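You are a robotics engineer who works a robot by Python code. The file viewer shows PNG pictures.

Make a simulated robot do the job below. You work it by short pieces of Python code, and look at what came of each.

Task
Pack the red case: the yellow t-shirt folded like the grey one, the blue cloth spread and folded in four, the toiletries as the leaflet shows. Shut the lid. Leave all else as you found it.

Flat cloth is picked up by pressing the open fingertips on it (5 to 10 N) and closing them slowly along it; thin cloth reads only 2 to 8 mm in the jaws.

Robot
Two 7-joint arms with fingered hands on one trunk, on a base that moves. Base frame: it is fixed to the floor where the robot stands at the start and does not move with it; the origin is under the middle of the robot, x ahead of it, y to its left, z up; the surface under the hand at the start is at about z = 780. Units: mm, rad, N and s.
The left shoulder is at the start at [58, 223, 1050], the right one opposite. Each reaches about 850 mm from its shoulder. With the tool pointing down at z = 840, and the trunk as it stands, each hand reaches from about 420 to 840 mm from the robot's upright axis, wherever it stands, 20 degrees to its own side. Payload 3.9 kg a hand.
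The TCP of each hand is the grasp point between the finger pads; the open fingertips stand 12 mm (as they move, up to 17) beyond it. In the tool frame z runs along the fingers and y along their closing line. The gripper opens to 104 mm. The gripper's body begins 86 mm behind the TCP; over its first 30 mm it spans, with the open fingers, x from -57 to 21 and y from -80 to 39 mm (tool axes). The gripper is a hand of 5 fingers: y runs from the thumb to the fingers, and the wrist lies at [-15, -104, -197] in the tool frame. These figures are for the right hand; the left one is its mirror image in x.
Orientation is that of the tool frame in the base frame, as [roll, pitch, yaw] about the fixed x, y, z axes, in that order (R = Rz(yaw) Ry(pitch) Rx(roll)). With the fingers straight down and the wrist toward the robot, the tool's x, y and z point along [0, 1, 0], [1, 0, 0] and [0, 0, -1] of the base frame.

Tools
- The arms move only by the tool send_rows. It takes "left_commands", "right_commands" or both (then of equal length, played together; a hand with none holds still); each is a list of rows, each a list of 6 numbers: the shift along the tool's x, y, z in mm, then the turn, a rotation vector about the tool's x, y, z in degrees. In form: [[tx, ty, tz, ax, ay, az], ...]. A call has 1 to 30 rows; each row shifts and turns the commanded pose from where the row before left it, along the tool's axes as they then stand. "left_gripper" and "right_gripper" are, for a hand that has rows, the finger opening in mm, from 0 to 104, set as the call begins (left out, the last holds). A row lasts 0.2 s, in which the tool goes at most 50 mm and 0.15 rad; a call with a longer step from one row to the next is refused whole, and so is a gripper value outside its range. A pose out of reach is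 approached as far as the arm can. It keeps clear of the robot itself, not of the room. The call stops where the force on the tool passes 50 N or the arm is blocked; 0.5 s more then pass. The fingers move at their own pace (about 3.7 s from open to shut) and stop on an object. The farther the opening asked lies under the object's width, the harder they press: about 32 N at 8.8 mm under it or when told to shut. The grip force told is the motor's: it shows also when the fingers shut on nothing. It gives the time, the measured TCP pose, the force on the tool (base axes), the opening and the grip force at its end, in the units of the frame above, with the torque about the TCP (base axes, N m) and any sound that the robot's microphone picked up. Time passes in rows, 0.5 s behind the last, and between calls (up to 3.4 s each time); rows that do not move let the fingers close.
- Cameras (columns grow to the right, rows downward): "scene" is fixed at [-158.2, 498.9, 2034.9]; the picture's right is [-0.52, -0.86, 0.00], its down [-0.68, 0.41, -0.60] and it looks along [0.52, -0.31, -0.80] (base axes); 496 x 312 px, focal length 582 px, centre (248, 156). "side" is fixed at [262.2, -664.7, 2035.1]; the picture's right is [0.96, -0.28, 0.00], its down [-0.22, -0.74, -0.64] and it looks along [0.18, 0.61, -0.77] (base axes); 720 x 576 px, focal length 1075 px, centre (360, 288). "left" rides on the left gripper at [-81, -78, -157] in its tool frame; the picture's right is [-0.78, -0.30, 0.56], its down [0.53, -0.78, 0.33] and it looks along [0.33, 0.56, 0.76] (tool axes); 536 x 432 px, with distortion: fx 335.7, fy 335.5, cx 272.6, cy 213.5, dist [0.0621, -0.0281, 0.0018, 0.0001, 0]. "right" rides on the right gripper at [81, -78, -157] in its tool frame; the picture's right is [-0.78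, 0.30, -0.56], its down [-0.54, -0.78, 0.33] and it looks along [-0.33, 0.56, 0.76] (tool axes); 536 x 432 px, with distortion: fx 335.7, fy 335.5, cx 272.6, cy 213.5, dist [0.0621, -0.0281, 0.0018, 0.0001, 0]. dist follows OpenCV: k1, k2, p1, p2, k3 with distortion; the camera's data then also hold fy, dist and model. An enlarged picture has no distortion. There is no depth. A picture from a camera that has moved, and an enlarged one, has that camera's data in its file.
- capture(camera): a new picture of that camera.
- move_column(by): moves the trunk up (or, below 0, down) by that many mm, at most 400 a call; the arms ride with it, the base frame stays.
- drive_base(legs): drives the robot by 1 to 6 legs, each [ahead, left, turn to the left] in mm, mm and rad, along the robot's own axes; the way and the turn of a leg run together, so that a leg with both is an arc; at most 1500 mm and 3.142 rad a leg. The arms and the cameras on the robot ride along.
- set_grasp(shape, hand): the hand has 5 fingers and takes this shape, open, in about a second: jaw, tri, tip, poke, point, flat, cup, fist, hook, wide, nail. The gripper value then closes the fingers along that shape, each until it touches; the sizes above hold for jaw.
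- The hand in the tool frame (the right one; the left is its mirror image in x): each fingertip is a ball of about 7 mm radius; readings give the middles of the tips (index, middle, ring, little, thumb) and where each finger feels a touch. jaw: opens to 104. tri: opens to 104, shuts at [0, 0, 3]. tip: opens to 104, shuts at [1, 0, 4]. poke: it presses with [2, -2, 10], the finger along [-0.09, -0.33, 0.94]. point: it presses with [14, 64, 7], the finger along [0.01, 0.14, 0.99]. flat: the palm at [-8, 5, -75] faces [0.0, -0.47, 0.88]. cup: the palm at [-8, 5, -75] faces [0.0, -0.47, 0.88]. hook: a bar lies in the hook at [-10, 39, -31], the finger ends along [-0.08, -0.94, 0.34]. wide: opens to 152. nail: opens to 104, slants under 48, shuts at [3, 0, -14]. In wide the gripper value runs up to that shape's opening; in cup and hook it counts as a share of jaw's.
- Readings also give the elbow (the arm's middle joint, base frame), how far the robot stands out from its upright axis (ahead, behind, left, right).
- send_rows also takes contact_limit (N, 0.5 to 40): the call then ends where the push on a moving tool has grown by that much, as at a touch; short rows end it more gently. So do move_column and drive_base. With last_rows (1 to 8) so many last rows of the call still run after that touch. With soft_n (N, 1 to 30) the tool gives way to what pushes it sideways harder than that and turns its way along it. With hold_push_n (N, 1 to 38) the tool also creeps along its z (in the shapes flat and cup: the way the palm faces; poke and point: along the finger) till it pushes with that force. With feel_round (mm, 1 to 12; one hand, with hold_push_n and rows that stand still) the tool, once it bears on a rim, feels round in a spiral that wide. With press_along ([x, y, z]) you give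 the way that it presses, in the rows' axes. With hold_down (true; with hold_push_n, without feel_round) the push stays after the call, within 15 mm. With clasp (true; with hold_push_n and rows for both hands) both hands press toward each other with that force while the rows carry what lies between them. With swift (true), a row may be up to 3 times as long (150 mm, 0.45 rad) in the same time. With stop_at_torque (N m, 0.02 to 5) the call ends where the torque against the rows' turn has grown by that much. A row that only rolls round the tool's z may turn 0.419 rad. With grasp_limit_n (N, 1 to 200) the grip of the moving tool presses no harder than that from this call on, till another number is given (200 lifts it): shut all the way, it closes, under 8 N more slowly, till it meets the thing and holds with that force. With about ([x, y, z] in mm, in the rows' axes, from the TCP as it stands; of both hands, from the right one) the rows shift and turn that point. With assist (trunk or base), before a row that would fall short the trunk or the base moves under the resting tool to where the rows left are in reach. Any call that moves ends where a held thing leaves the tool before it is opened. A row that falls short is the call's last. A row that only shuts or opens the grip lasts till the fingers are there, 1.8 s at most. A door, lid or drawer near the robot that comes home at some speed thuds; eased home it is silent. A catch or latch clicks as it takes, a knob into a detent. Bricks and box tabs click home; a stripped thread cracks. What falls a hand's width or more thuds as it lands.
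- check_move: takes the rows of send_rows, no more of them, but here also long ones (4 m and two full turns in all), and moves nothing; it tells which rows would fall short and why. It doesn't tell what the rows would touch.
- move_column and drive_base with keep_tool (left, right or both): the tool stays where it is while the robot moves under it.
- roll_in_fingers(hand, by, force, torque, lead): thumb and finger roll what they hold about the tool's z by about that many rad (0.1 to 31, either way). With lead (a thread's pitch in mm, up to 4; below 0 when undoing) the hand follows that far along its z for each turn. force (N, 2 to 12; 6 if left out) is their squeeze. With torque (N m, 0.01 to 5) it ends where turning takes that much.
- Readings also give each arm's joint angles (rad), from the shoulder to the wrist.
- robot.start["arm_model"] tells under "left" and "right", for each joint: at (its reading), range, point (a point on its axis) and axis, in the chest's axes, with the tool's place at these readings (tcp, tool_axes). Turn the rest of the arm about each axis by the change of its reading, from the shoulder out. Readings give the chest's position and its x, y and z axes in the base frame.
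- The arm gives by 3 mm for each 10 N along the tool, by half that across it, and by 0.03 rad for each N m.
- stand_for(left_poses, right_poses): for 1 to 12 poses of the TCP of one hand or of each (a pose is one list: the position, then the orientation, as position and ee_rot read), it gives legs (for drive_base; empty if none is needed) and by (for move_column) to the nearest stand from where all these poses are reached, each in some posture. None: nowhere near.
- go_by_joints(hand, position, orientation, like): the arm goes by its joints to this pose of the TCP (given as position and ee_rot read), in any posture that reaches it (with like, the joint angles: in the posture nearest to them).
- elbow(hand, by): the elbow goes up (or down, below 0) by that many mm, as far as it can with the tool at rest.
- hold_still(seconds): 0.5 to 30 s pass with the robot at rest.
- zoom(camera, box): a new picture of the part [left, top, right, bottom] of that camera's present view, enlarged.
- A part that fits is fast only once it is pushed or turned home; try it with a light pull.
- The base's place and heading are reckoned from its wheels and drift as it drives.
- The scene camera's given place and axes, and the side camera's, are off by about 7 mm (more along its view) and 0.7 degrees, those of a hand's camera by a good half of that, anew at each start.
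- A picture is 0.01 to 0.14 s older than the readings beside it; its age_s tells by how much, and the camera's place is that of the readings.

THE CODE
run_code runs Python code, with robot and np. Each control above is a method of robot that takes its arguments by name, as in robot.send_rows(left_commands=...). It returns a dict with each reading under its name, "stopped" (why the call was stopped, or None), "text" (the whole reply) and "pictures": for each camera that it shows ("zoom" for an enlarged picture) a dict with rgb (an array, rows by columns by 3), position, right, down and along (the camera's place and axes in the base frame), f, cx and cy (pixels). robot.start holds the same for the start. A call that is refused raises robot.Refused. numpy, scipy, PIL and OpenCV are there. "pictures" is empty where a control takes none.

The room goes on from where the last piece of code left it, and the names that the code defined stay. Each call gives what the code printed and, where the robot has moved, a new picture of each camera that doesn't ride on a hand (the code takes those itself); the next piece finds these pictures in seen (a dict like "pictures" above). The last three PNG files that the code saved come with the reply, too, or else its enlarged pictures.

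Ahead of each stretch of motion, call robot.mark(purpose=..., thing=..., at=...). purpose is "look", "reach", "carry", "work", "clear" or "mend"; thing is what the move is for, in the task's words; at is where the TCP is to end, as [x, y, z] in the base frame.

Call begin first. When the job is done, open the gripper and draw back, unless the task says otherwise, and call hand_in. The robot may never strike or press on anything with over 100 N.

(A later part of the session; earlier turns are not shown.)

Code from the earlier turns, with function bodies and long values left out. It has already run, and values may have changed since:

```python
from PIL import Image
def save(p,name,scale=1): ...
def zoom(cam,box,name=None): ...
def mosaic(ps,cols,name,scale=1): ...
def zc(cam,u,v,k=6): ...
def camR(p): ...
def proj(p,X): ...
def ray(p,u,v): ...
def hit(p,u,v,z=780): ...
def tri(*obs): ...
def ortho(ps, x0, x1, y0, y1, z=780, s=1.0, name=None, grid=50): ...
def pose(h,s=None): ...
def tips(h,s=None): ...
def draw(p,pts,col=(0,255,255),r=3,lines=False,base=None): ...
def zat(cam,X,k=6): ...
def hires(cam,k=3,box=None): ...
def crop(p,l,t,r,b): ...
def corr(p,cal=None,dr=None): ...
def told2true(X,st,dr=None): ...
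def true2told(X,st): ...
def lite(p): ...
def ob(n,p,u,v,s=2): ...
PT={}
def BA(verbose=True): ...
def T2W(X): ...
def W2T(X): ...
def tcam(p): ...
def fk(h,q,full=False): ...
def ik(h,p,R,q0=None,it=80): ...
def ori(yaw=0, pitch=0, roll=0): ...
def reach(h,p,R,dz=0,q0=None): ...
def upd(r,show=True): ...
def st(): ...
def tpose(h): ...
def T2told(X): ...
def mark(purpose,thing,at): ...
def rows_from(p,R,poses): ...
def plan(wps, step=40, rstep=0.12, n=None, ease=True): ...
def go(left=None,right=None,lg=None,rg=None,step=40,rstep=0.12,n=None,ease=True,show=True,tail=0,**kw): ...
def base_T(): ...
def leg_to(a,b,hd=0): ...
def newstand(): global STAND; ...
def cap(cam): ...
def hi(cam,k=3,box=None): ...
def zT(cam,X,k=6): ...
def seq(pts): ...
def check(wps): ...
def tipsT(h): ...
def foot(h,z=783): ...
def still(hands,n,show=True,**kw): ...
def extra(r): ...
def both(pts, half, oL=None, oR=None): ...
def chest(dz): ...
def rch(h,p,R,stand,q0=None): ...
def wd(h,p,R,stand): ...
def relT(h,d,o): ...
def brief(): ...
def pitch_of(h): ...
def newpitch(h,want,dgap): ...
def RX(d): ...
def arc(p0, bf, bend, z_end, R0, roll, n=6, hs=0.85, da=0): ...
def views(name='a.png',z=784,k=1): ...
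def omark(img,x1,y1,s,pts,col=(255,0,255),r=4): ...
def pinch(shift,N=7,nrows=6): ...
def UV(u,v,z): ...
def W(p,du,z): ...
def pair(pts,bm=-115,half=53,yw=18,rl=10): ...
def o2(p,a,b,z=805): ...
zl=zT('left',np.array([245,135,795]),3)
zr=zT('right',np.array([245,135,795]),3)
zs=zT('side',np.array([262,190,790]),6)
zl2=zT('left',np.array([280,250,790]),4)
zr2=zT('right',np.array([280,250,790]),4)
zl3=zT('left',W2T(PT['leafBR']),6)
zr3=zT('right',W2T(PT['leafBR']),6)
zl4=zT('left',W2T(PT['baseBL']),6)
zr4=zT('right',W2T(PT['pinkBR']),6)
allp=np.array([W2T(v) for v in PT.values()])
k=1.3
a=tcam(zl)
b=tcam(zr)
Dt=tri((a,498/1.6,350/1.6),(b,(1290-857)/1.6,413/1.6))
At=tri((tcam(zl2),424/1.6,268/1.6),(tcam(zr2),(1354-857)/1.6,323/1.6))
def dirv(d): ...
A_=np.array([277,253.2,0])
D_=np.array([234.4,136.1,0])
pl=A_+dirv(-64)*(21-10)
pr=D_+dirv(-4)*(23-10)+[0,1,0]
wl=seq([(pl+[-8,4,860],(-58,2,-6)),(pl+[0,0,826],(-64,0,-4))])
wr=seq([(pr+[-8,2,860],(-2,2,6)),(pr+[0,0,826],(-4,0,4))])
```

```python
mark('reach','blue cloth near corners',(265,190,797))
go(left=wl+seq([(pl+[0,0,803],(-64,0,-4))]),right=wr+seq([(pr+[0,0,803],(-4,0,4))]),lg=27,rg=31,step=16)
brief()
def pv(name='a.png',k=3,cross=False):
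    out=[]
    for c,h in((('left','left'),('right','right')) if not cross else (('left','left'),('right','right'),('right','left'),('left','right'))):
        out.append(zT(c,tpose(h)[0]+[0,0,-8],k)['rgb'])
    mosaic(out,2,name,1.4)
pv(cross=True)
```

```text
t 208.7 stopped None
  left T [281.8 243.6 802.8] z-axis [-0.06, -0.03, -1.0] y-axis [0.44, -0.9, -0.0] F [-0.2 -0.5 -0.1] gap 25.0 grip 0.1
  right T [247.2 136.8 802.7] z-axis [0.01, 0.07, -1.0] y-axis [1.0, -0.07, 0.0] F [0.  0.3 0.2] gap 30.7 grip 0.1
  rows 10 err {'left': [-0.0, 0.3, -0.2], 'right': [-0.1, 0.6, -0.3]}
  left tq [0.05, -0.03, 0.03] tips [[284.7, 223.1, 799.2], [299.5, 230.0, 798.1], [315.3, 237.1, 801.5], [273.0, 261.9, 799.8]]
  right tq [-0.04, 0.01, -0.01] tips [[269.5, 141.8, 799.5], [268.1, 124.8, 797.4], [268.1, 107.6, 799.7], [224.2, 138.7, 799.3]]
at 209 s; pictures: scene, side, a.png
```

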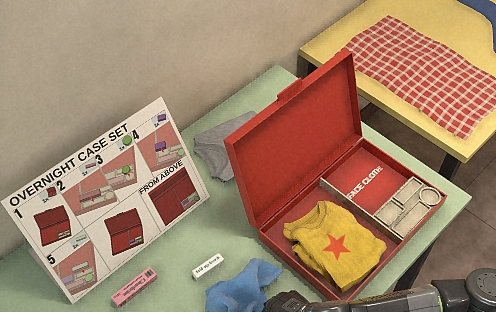

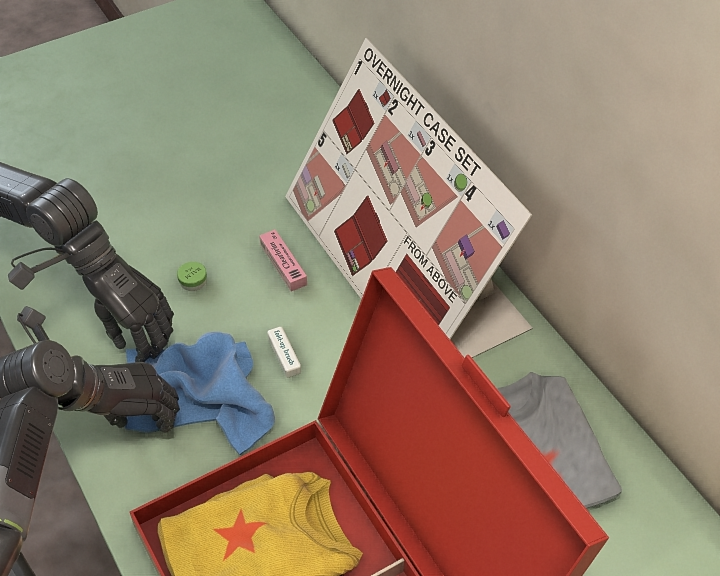

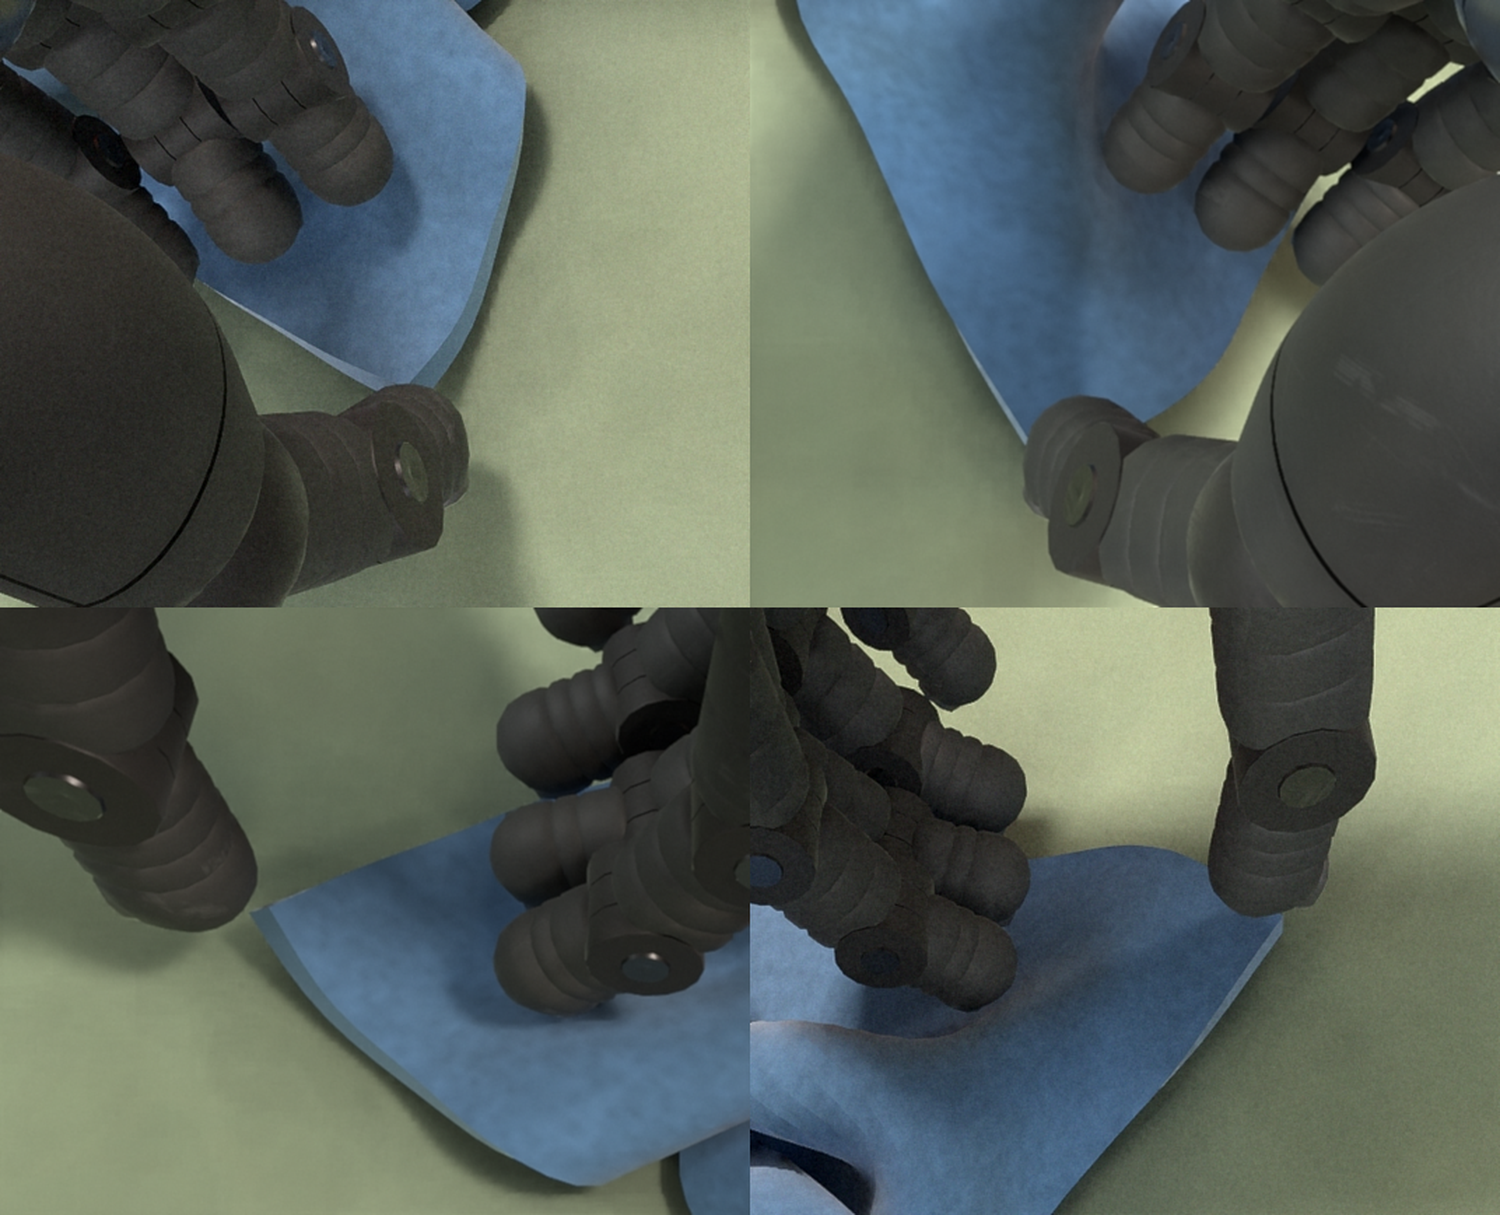

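```python
z=tcam(zT('left',tpose('right')[0]+[0,0,-8],3))
print([hit(z,(1283-750)/1.4,(925-607)/1.4,zz).round(1) for zz in(783,786,790)])
z=tcam(zT('right',tpose('left')[0]+[0,0,-8],3))
print([hit(z,(260)/1.4,(910-607)/1.4,zz).round(1) for zz in(790,794,797)])
```

```text
[array([226.9, 137.9, 783. ]), array([226.3, 140.3, 786. ]), array([225.4, 143.6, 790. ])]
[array([277.4, 254.7, 790. ]), array([275.1, 253.7, 794. ]), array([273.3, 252.9, 797. ])]
at 209 s; pictures: 759_zoom.png, 761_zoom.png
```

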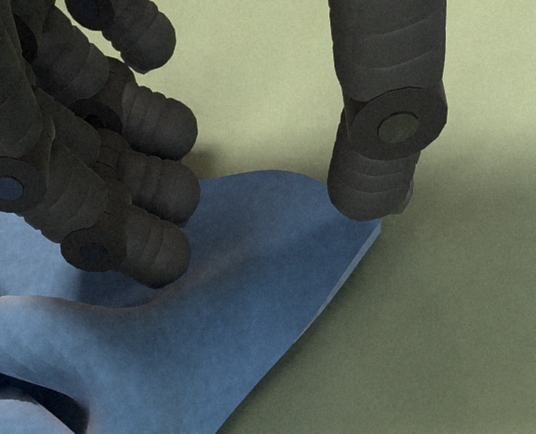

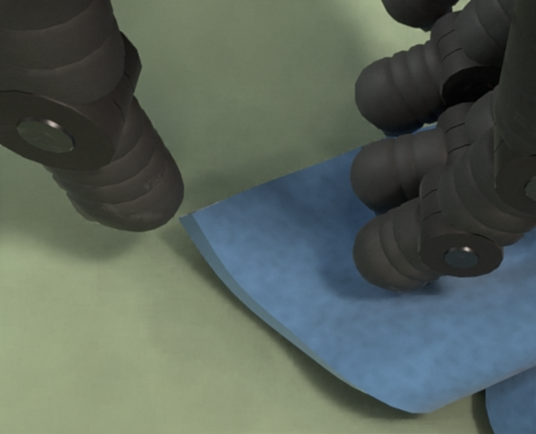

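```python
pl2=pl-dirv(-64)*3;pr2=pr-dirv(-4)*12.5
go(left=seq([(pl2+[0,0,803],(-64,0,-4)),(pl2+[0,0,797],(-64,0,-4))]),right=seq([(pr2+[3,0,806],(-4,0,4)),(pr2+[0,0,797],(-4,0,4))]),n=5)
pv(cross=True)
```

```text
t 210.0 stopped None
  left T [280.5 245.5 797.6] z-axis [-0.06, -0.04, -1.0] y-axis [0.44, -0.9, 0.0] F [ 0.1 -0.3  0. ] gap 25.0 grip 0.2
  right T [234.7 136.4 797.3] z-axis [0.0, 0.07, -1.0] y-axis [1.0, -0.07, -0.0] F [0.  0.1 0.4] gap 30.8 grip 0.0
  rows 5 err {'left': [-0.0, -0.5, 0.6], 'right': [-0.2, -0.7, 0.3]}
at 210 s; pictures: scene, side, a.png
```

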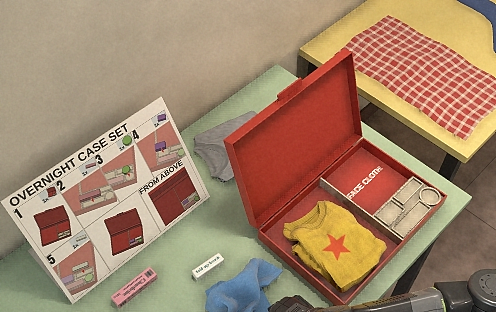

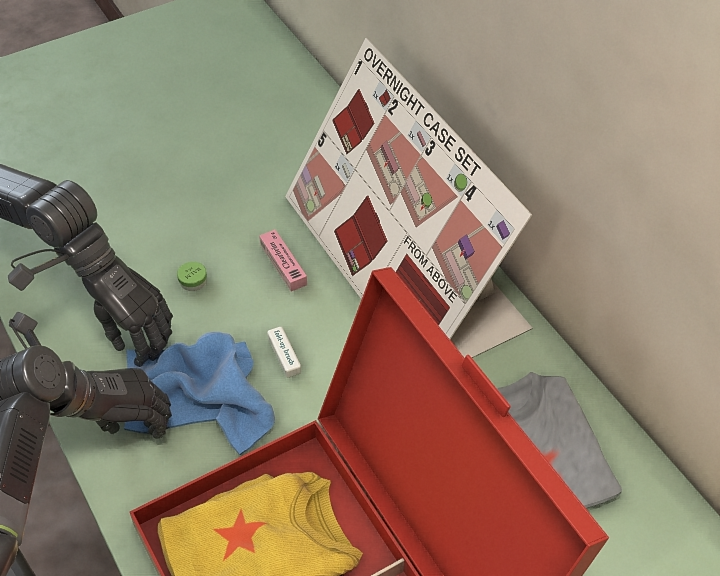

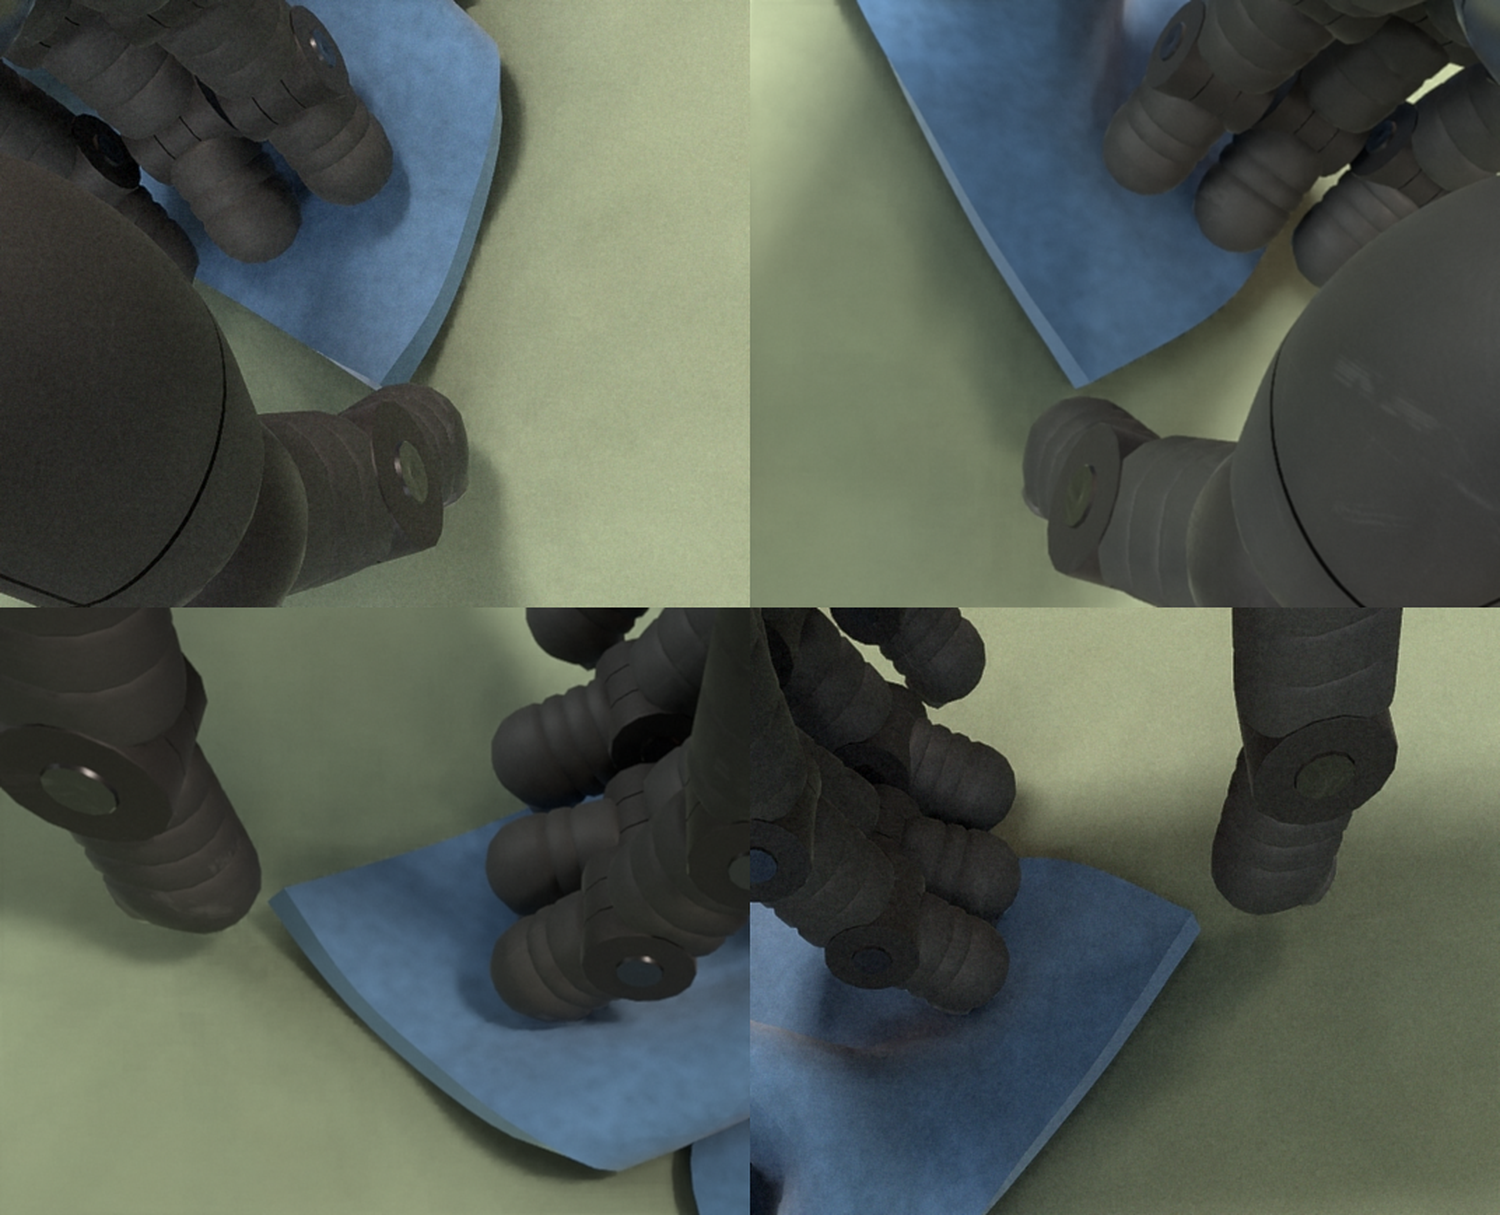

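```python
def pinch(shift,N=7,nrows=6,tail=3,pre=3):
    hs=list(shift)
    still(hs,pre,False,hold_push_n=N)
    a={}
    for h in hs:
        R=tpose(h)[1];d=R.T@np.array(shift[h],float)/nrows
        a[h+'_commands']=[[float(d[0]),float(d[1]),0,0,0,0]]*nrows+[[0.]*6]*tail;a[h+'_gripper']=0
    return upd(robot.send_rows(**a,hold_push_n=N))
r=pinch({'left':11*dirv(-64),'right':13*dirv(-4)},N=5,nrows=5)
pv(cross=True)
```

```text
t 213.2 stopped None
  left T [285.4 235.6 794.2] z-axis [-0.06, -0.04, -1.0] y-axis [0.44, -0.9, 0.01] F [-0.2 -0.2  4.3] gap 0.0 grip 31.7
  right T [248.4 135.7 794.4] z-axis [0.0, 0.07, -1.0] y-axis [1.0, -0.07, -0.0] F [ 0.1 -0.3  2.9] gap 0.0 grip 32.1
at 213 s; pictures: scene, side, a.png
```

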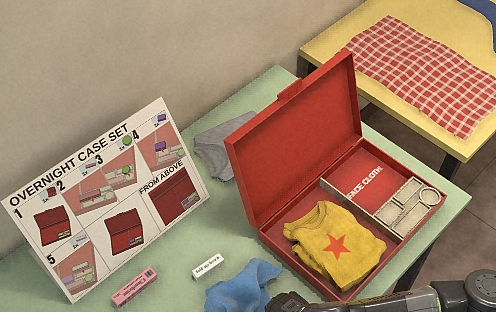

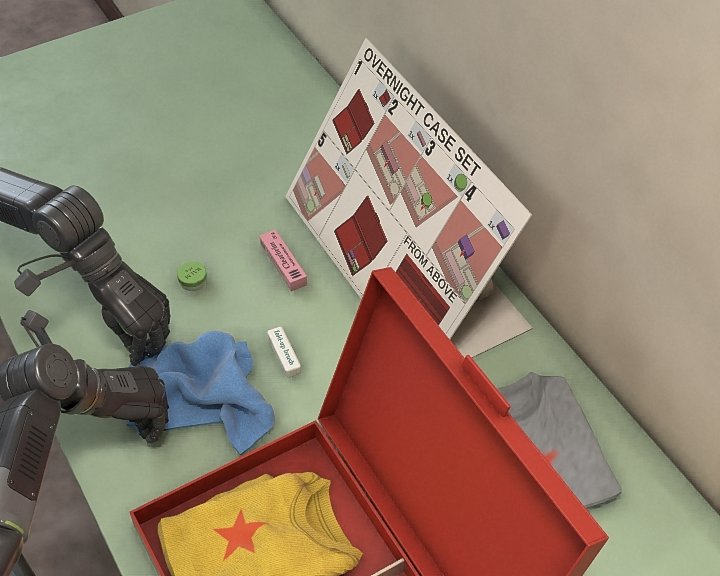

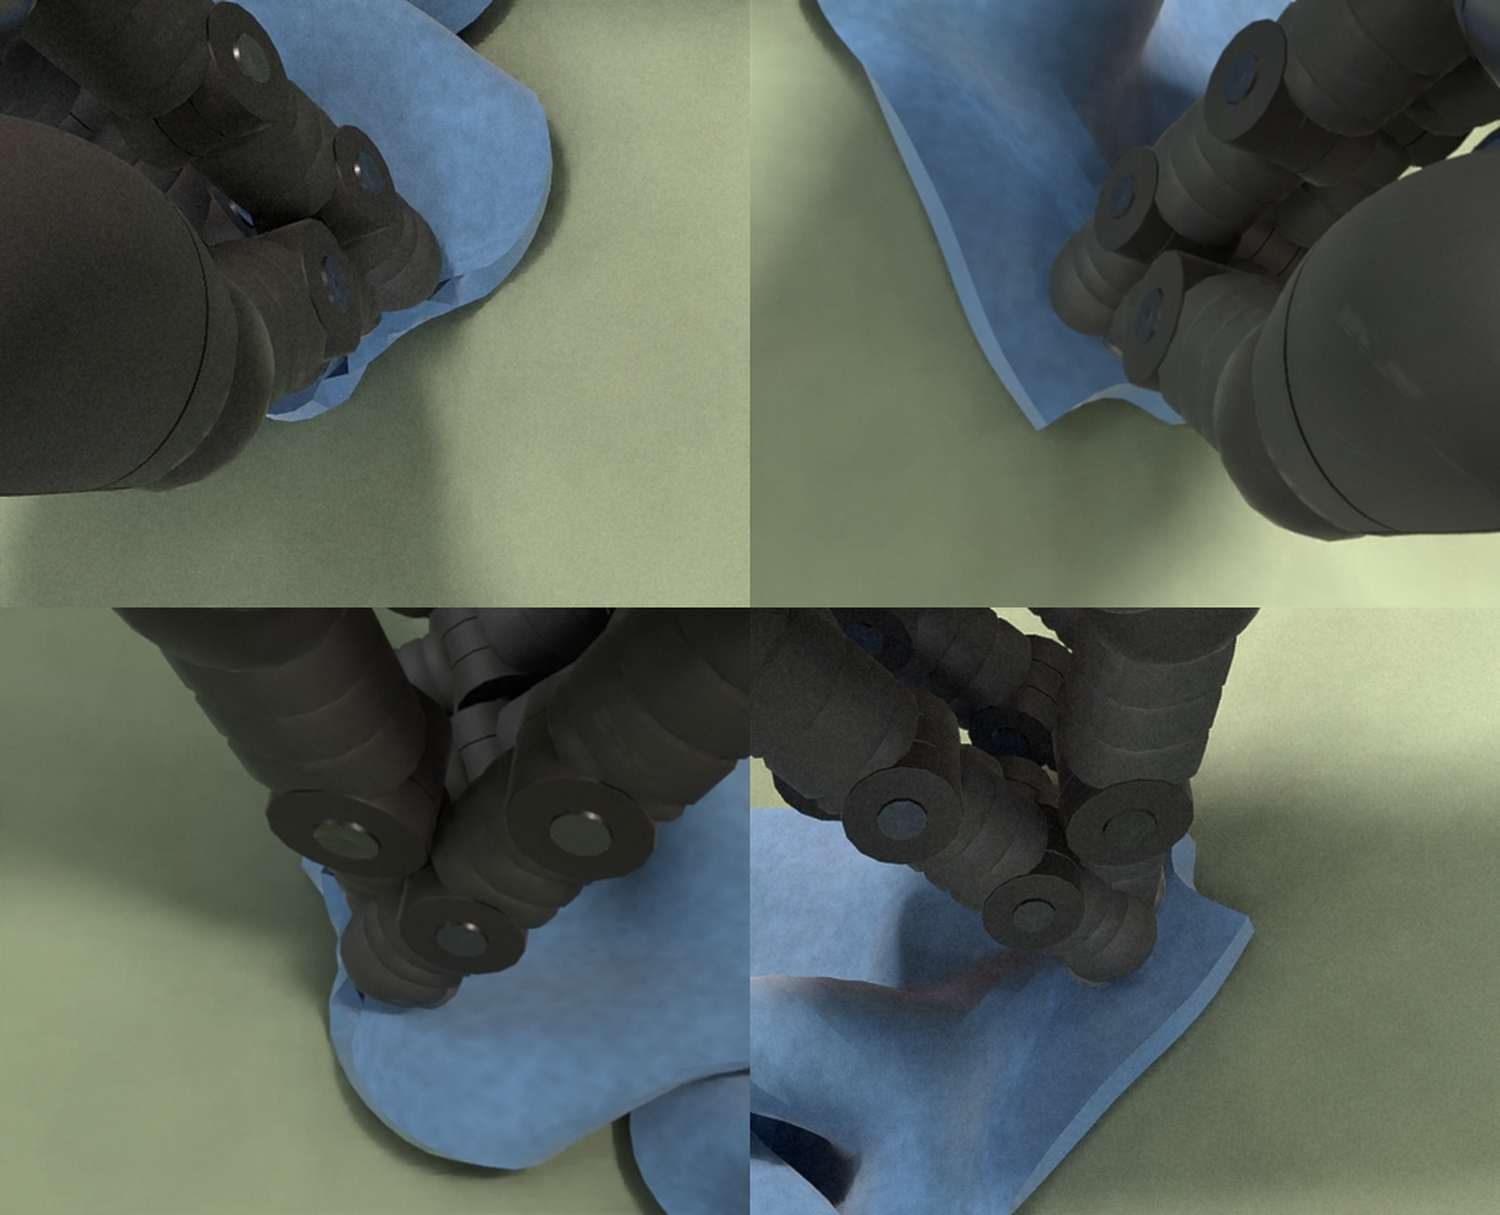

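```python
brief()
mark('carry','blue cloth',(265,186,822))
go(left=[relT('left',(0,0,28),(-64,0,-4))],right=[relT('right',(0,0,28),(-4,0,4))],n=4)
pv(cross=True)
```

```text
left tq [0.02, 0.02, -0.01] tips [[280.8, 229.8, 790.9], [296.1, 240.8, 791.5], [310.2, 247.9, 791.8], [287.3, 234.5, 792.6]]
  right tq [-0.06, -0.01, -0.01] tips [[247.7, 142.5, 791.6], [248.1, 124.6, 790.6], [245.3, 108.4, 792.3], [248.3, 134.1, 794.0]]
t 214.8 stopped None
  left T [285.5 235.5 820.8] z-axis [-0.06, -0.03, -1.0] y-axis [0.44, -0.9, -0.0] F [ 0.1 -0.2 -0.2] gap 0.0 grip 24.0
  right T [248.6 135.8 820.4] z-axis [0.0, 0.07, -1.0] y-axis [1.0, -0.07, -0.0] F [-0.2  0.1 -0.3] gap 0.0 grip 8.9
  rows 4 err {'left': [0.1, -0.1, -1.4], 'right': [0.2, 0.1, -2.0]}
at 215 s; pictures: scene, side, a.png
```

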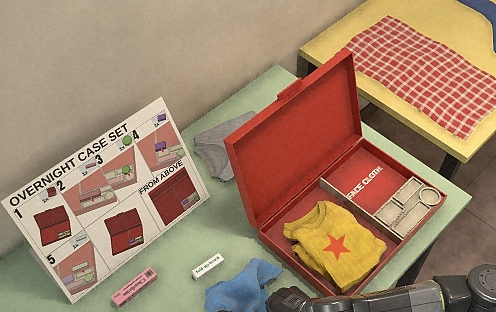

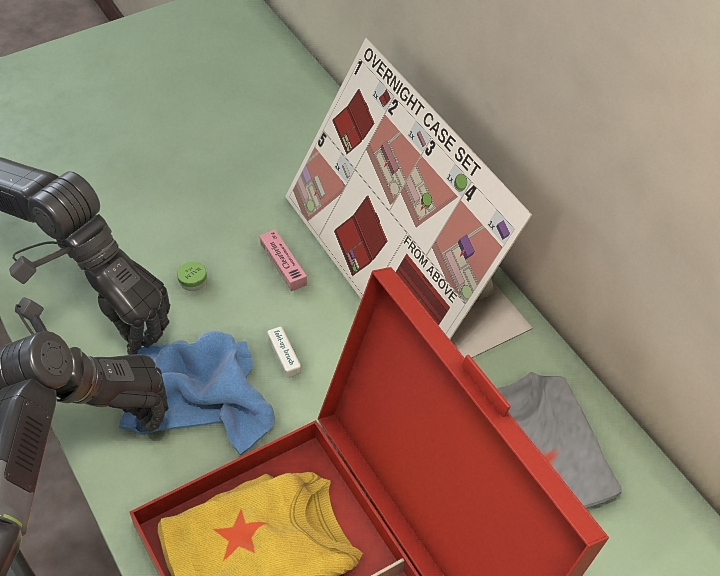

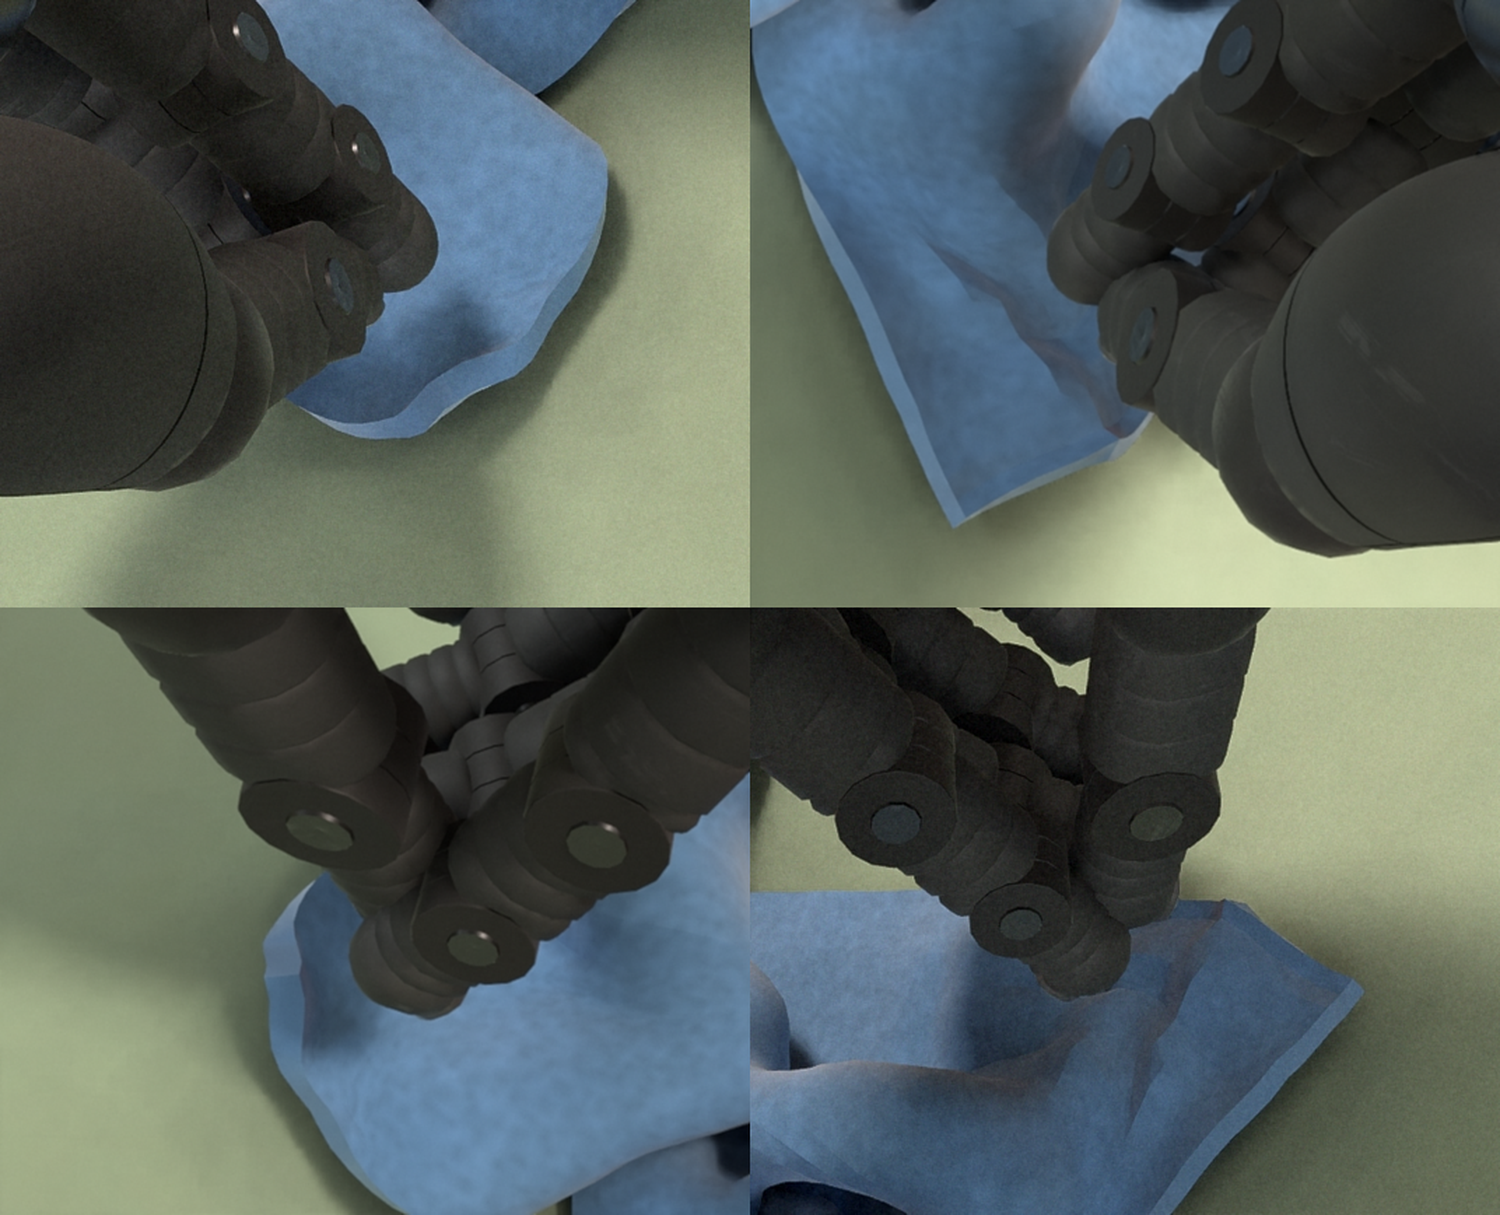

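```python
mark('mend','blue cloth near corners',(262,188,840))
go(left=[relT('left',(0,0,20),(-64,0,-4))],right=[relT('right',(-8,0,20),(-4,0,4))],lg=50,rg=50,n=5)
def pw(pts,name='a.png',k=3):
    out=[];zs=[]
    for X in pts:
        for c in('left','right'):
            z=zT(c,np.array(X,float),k);zs.append(tcam(z));out.append(z['rgb'])
    mosaic(out,2,name,1.4);return zs
Z=pw([(280,240,790),(230,135,790)])
zs=zT('side',np.array([262,190,790]),5);save(zs,'b.png',1.5)
```

```text
t 216.9 stopped None
  left T [285.4 235.5 840.4] z-axis [-0.07, -0.03, -1.0] y-axis [0.44, -0.9, 0.0] F [ 0.  -0.3 -0.1] gap 50.7 grip 0.0
  right T [240.  135.5 840.2] z-axis [0.01, 0.07, -1.0] y-axis [1.0, -0.07, 0.0] F [ 0.  -0.1  0. ] gap 49.9 grip 0.1
  rows 5 err {'left': [-0.1, 0.0, -0.4], 'right': [-0.6, -0.3, -0.2]}
at 217 s; pictures: scene, side, a.png, b.png
```

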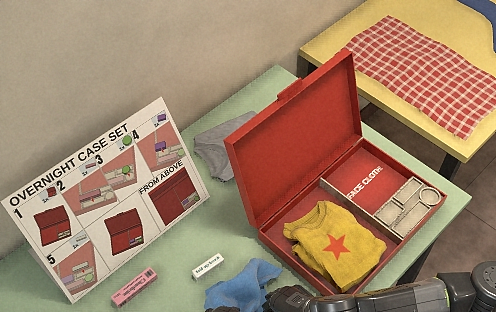

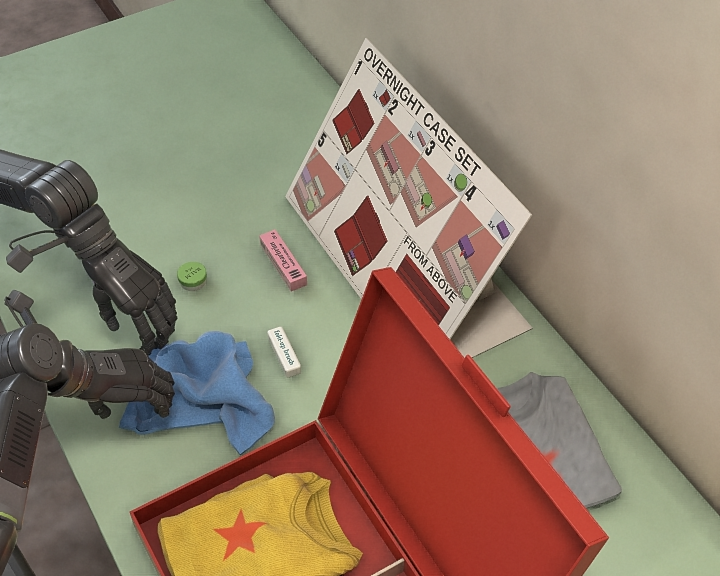

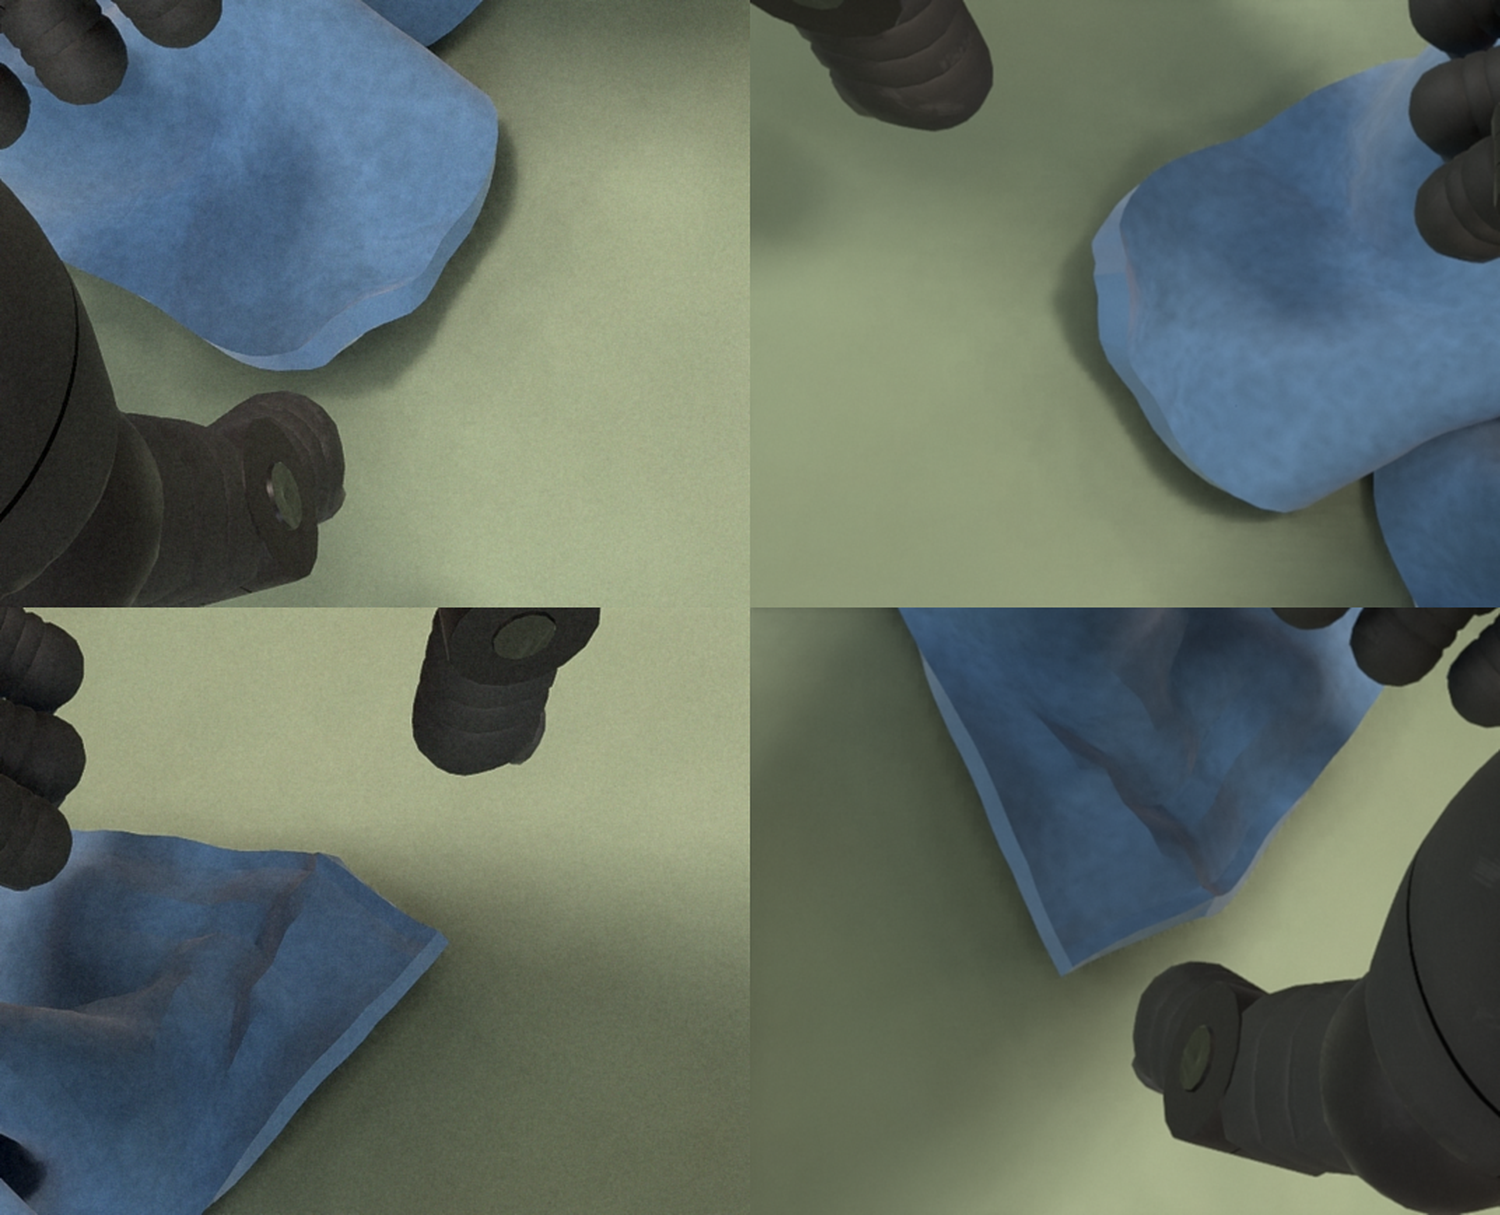

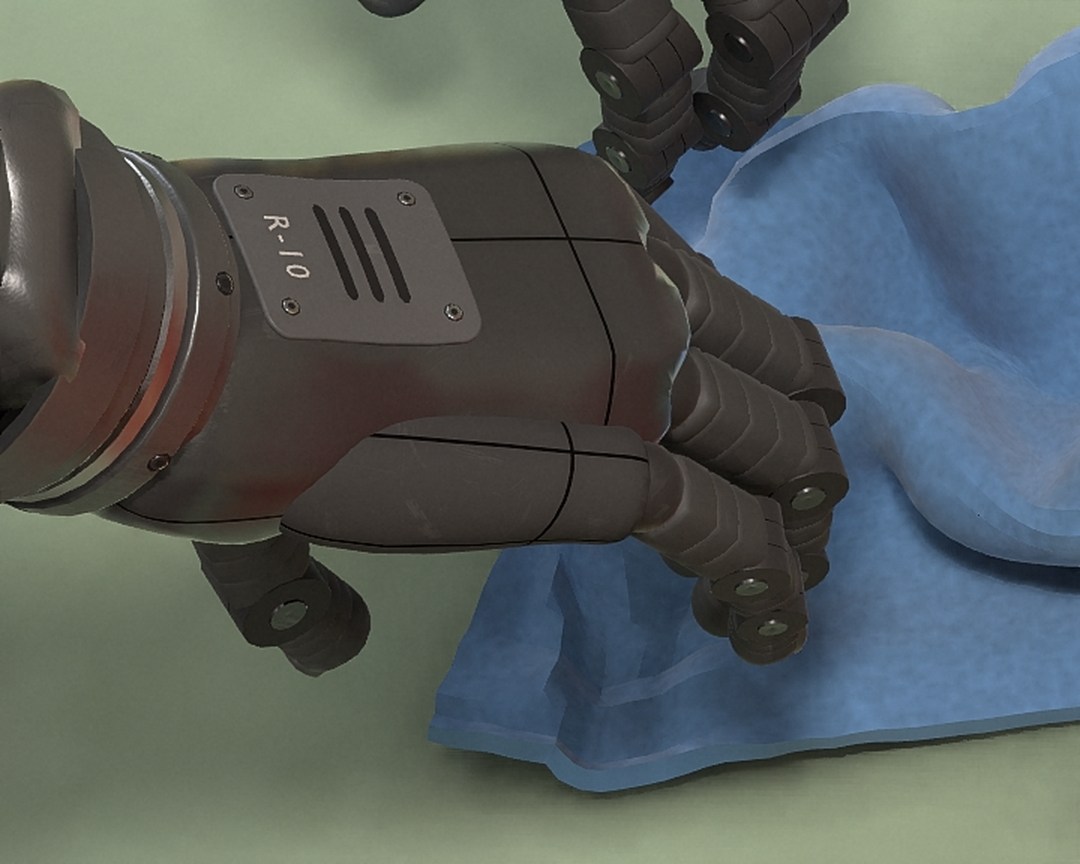

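```python
def t2(i,j,p,q): return tri((Z[i],(p[0]%750)/1.4,(p[1]%607)/1.4),(Z[j],(q[0]%750)/1.4,(q[1]%607)/1.4))
print('D tip',t2(2,3,(447,942),(1062,975)))
print('D kink',t2(2,3,(320,853),(1222,897)))
print('A fold left',t2(0,1,(215,345),(1137,187)))
print('A fold mid',t2(0,1,(328,365),(1096,275)))
print('A fold right',t2(0,1,(418,310),(1108,360)))
print('A roll',t2(0,1,(497,112),(1285,511)))
A=ortho(Z[0],230,340,180,290,z=795,s=6,grid=10);B=ortho(Z[1],230,340,180,290,z=795,s=6,grid=10)
C=ortho(Z[2],190,300,80,190,z=790,s=6,grid=10);D=ortho(Z[3],190,300,80,190,z=790,s=6,grid=10)
Image.fromarray(np.vstack([np.hstack([A,B]),np.hstack([C,D])])).save('a.png')
```

```text
D tip (array([220.4, 138.5, 781.6]), array([0.6, 0.6]))
D kink (array([240.1, 118.1, 786.3]), array([0.1, 0.1]))
A fold left (array([305.2, 247.2, 788.3]), array([3.6, 3.6]))
A fold mid (array([293.3, 247.5, 773.5]), array([1.7, 1.7]))
A fold right (array([277.1, 238.6, 777.9]), array([0.6, 0.6]))
A roll (array([265.8, 204.7, 776.6]), array([0.8, 0.8]))
at 217 s; pictures: a.png
```

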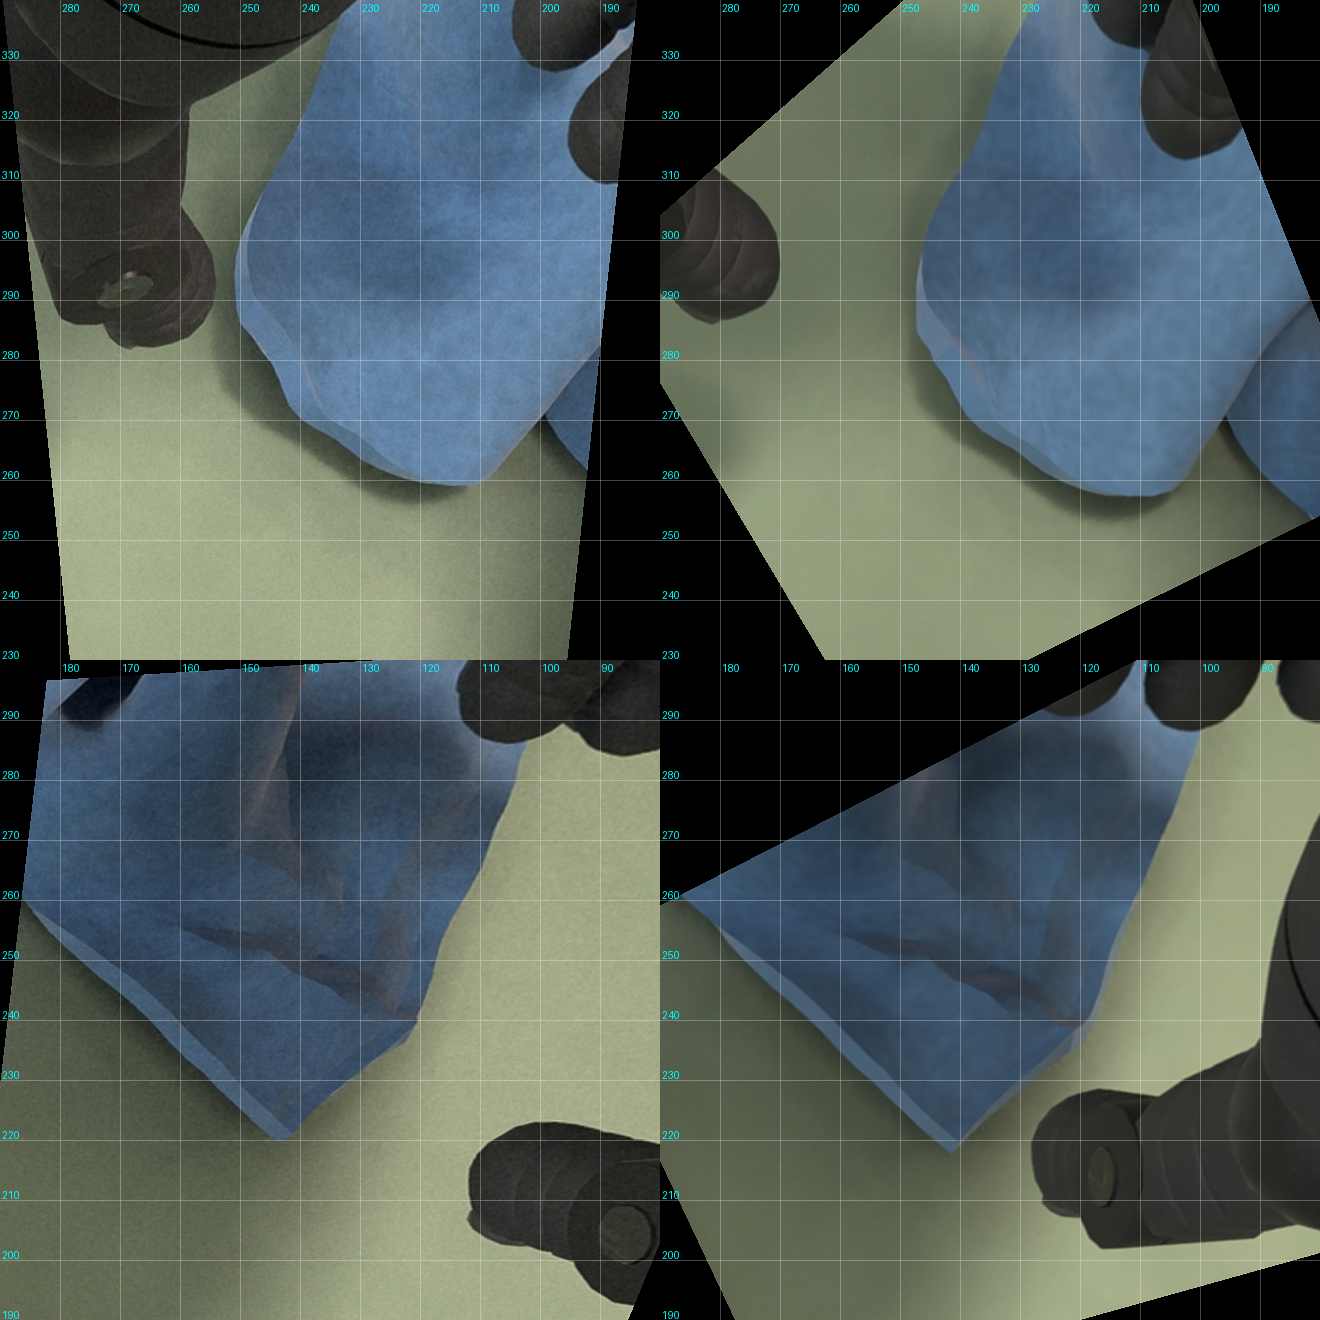

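```python
s_=tcam(zs)
def ob2(i,p): return (Z[i],(p[0]%750)/1.4,(p[1]%607)/1.4)
print(tri(ob2(2,(447,942)),ob2(3,(1062,975)),(s_,430/1.5,741/1.5)))
print(tri(ob2(3,(1062,975)),(s_,430/1.5,741/1.5)),tri(ob2(2,(447,942)),(s_,430/1.5,741/1.5)))
print(tri(ob2(2,(320,853)),ob2(3,(1222,897)),(s_,560/1.5,748/1.5)))
print(Z[0]['position'],Z[1]['position'])
```

```text
(array([219.6, 140.1, 784.9]), array([1. , 0.6, 0.5]))
(array([219. , 139.9, 785.3]), array([0., 0.])) (array([219.9, 140.3, 784.8]), array([0.7, 0.7]))
(array([238.4, 121.7, 792.4]), array([1. , 1. , 0.3]))
[ 193.8  277.7 1003.4] [ 167.8  208.1 1004.1]
at 217 s; pictures: none, as the robot has not moved
```

```python
D_=np.array([219.5,140,0]);C_=np.array([344,19,0])
pl=D_+dirv(-3)*(13+30);pr=C_+dirv(52)*13+dirv(30)*29
print(pl,pr)
wl=seq([((268,190,858),(-35,2,-3)),(pl+[0,0,838],(-3,3,-3))]);wr=seq([((300,85,868),(15,2,3)),(pr+[0,0,845],(30,3,3))])
check({'left':wl+seq([(pl+[0,0,793],(-3,3,-3))]),'right':wr+seq([(pr+[0,0,793],(30,3,3))])})
```

```text
[262.4 137.7   0. ] [377.1  43.7   0. ]
right hand would fall short: row 2, 3 (row 2: joint 7 at its end (1 is at the shoulder); short by 41.0 mm and 0.122 rad; another posture of the arm reaches the last pose; with assist the robot looks for a place from which the rows are in reach)
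at 217 s; pictures: scene, side
```

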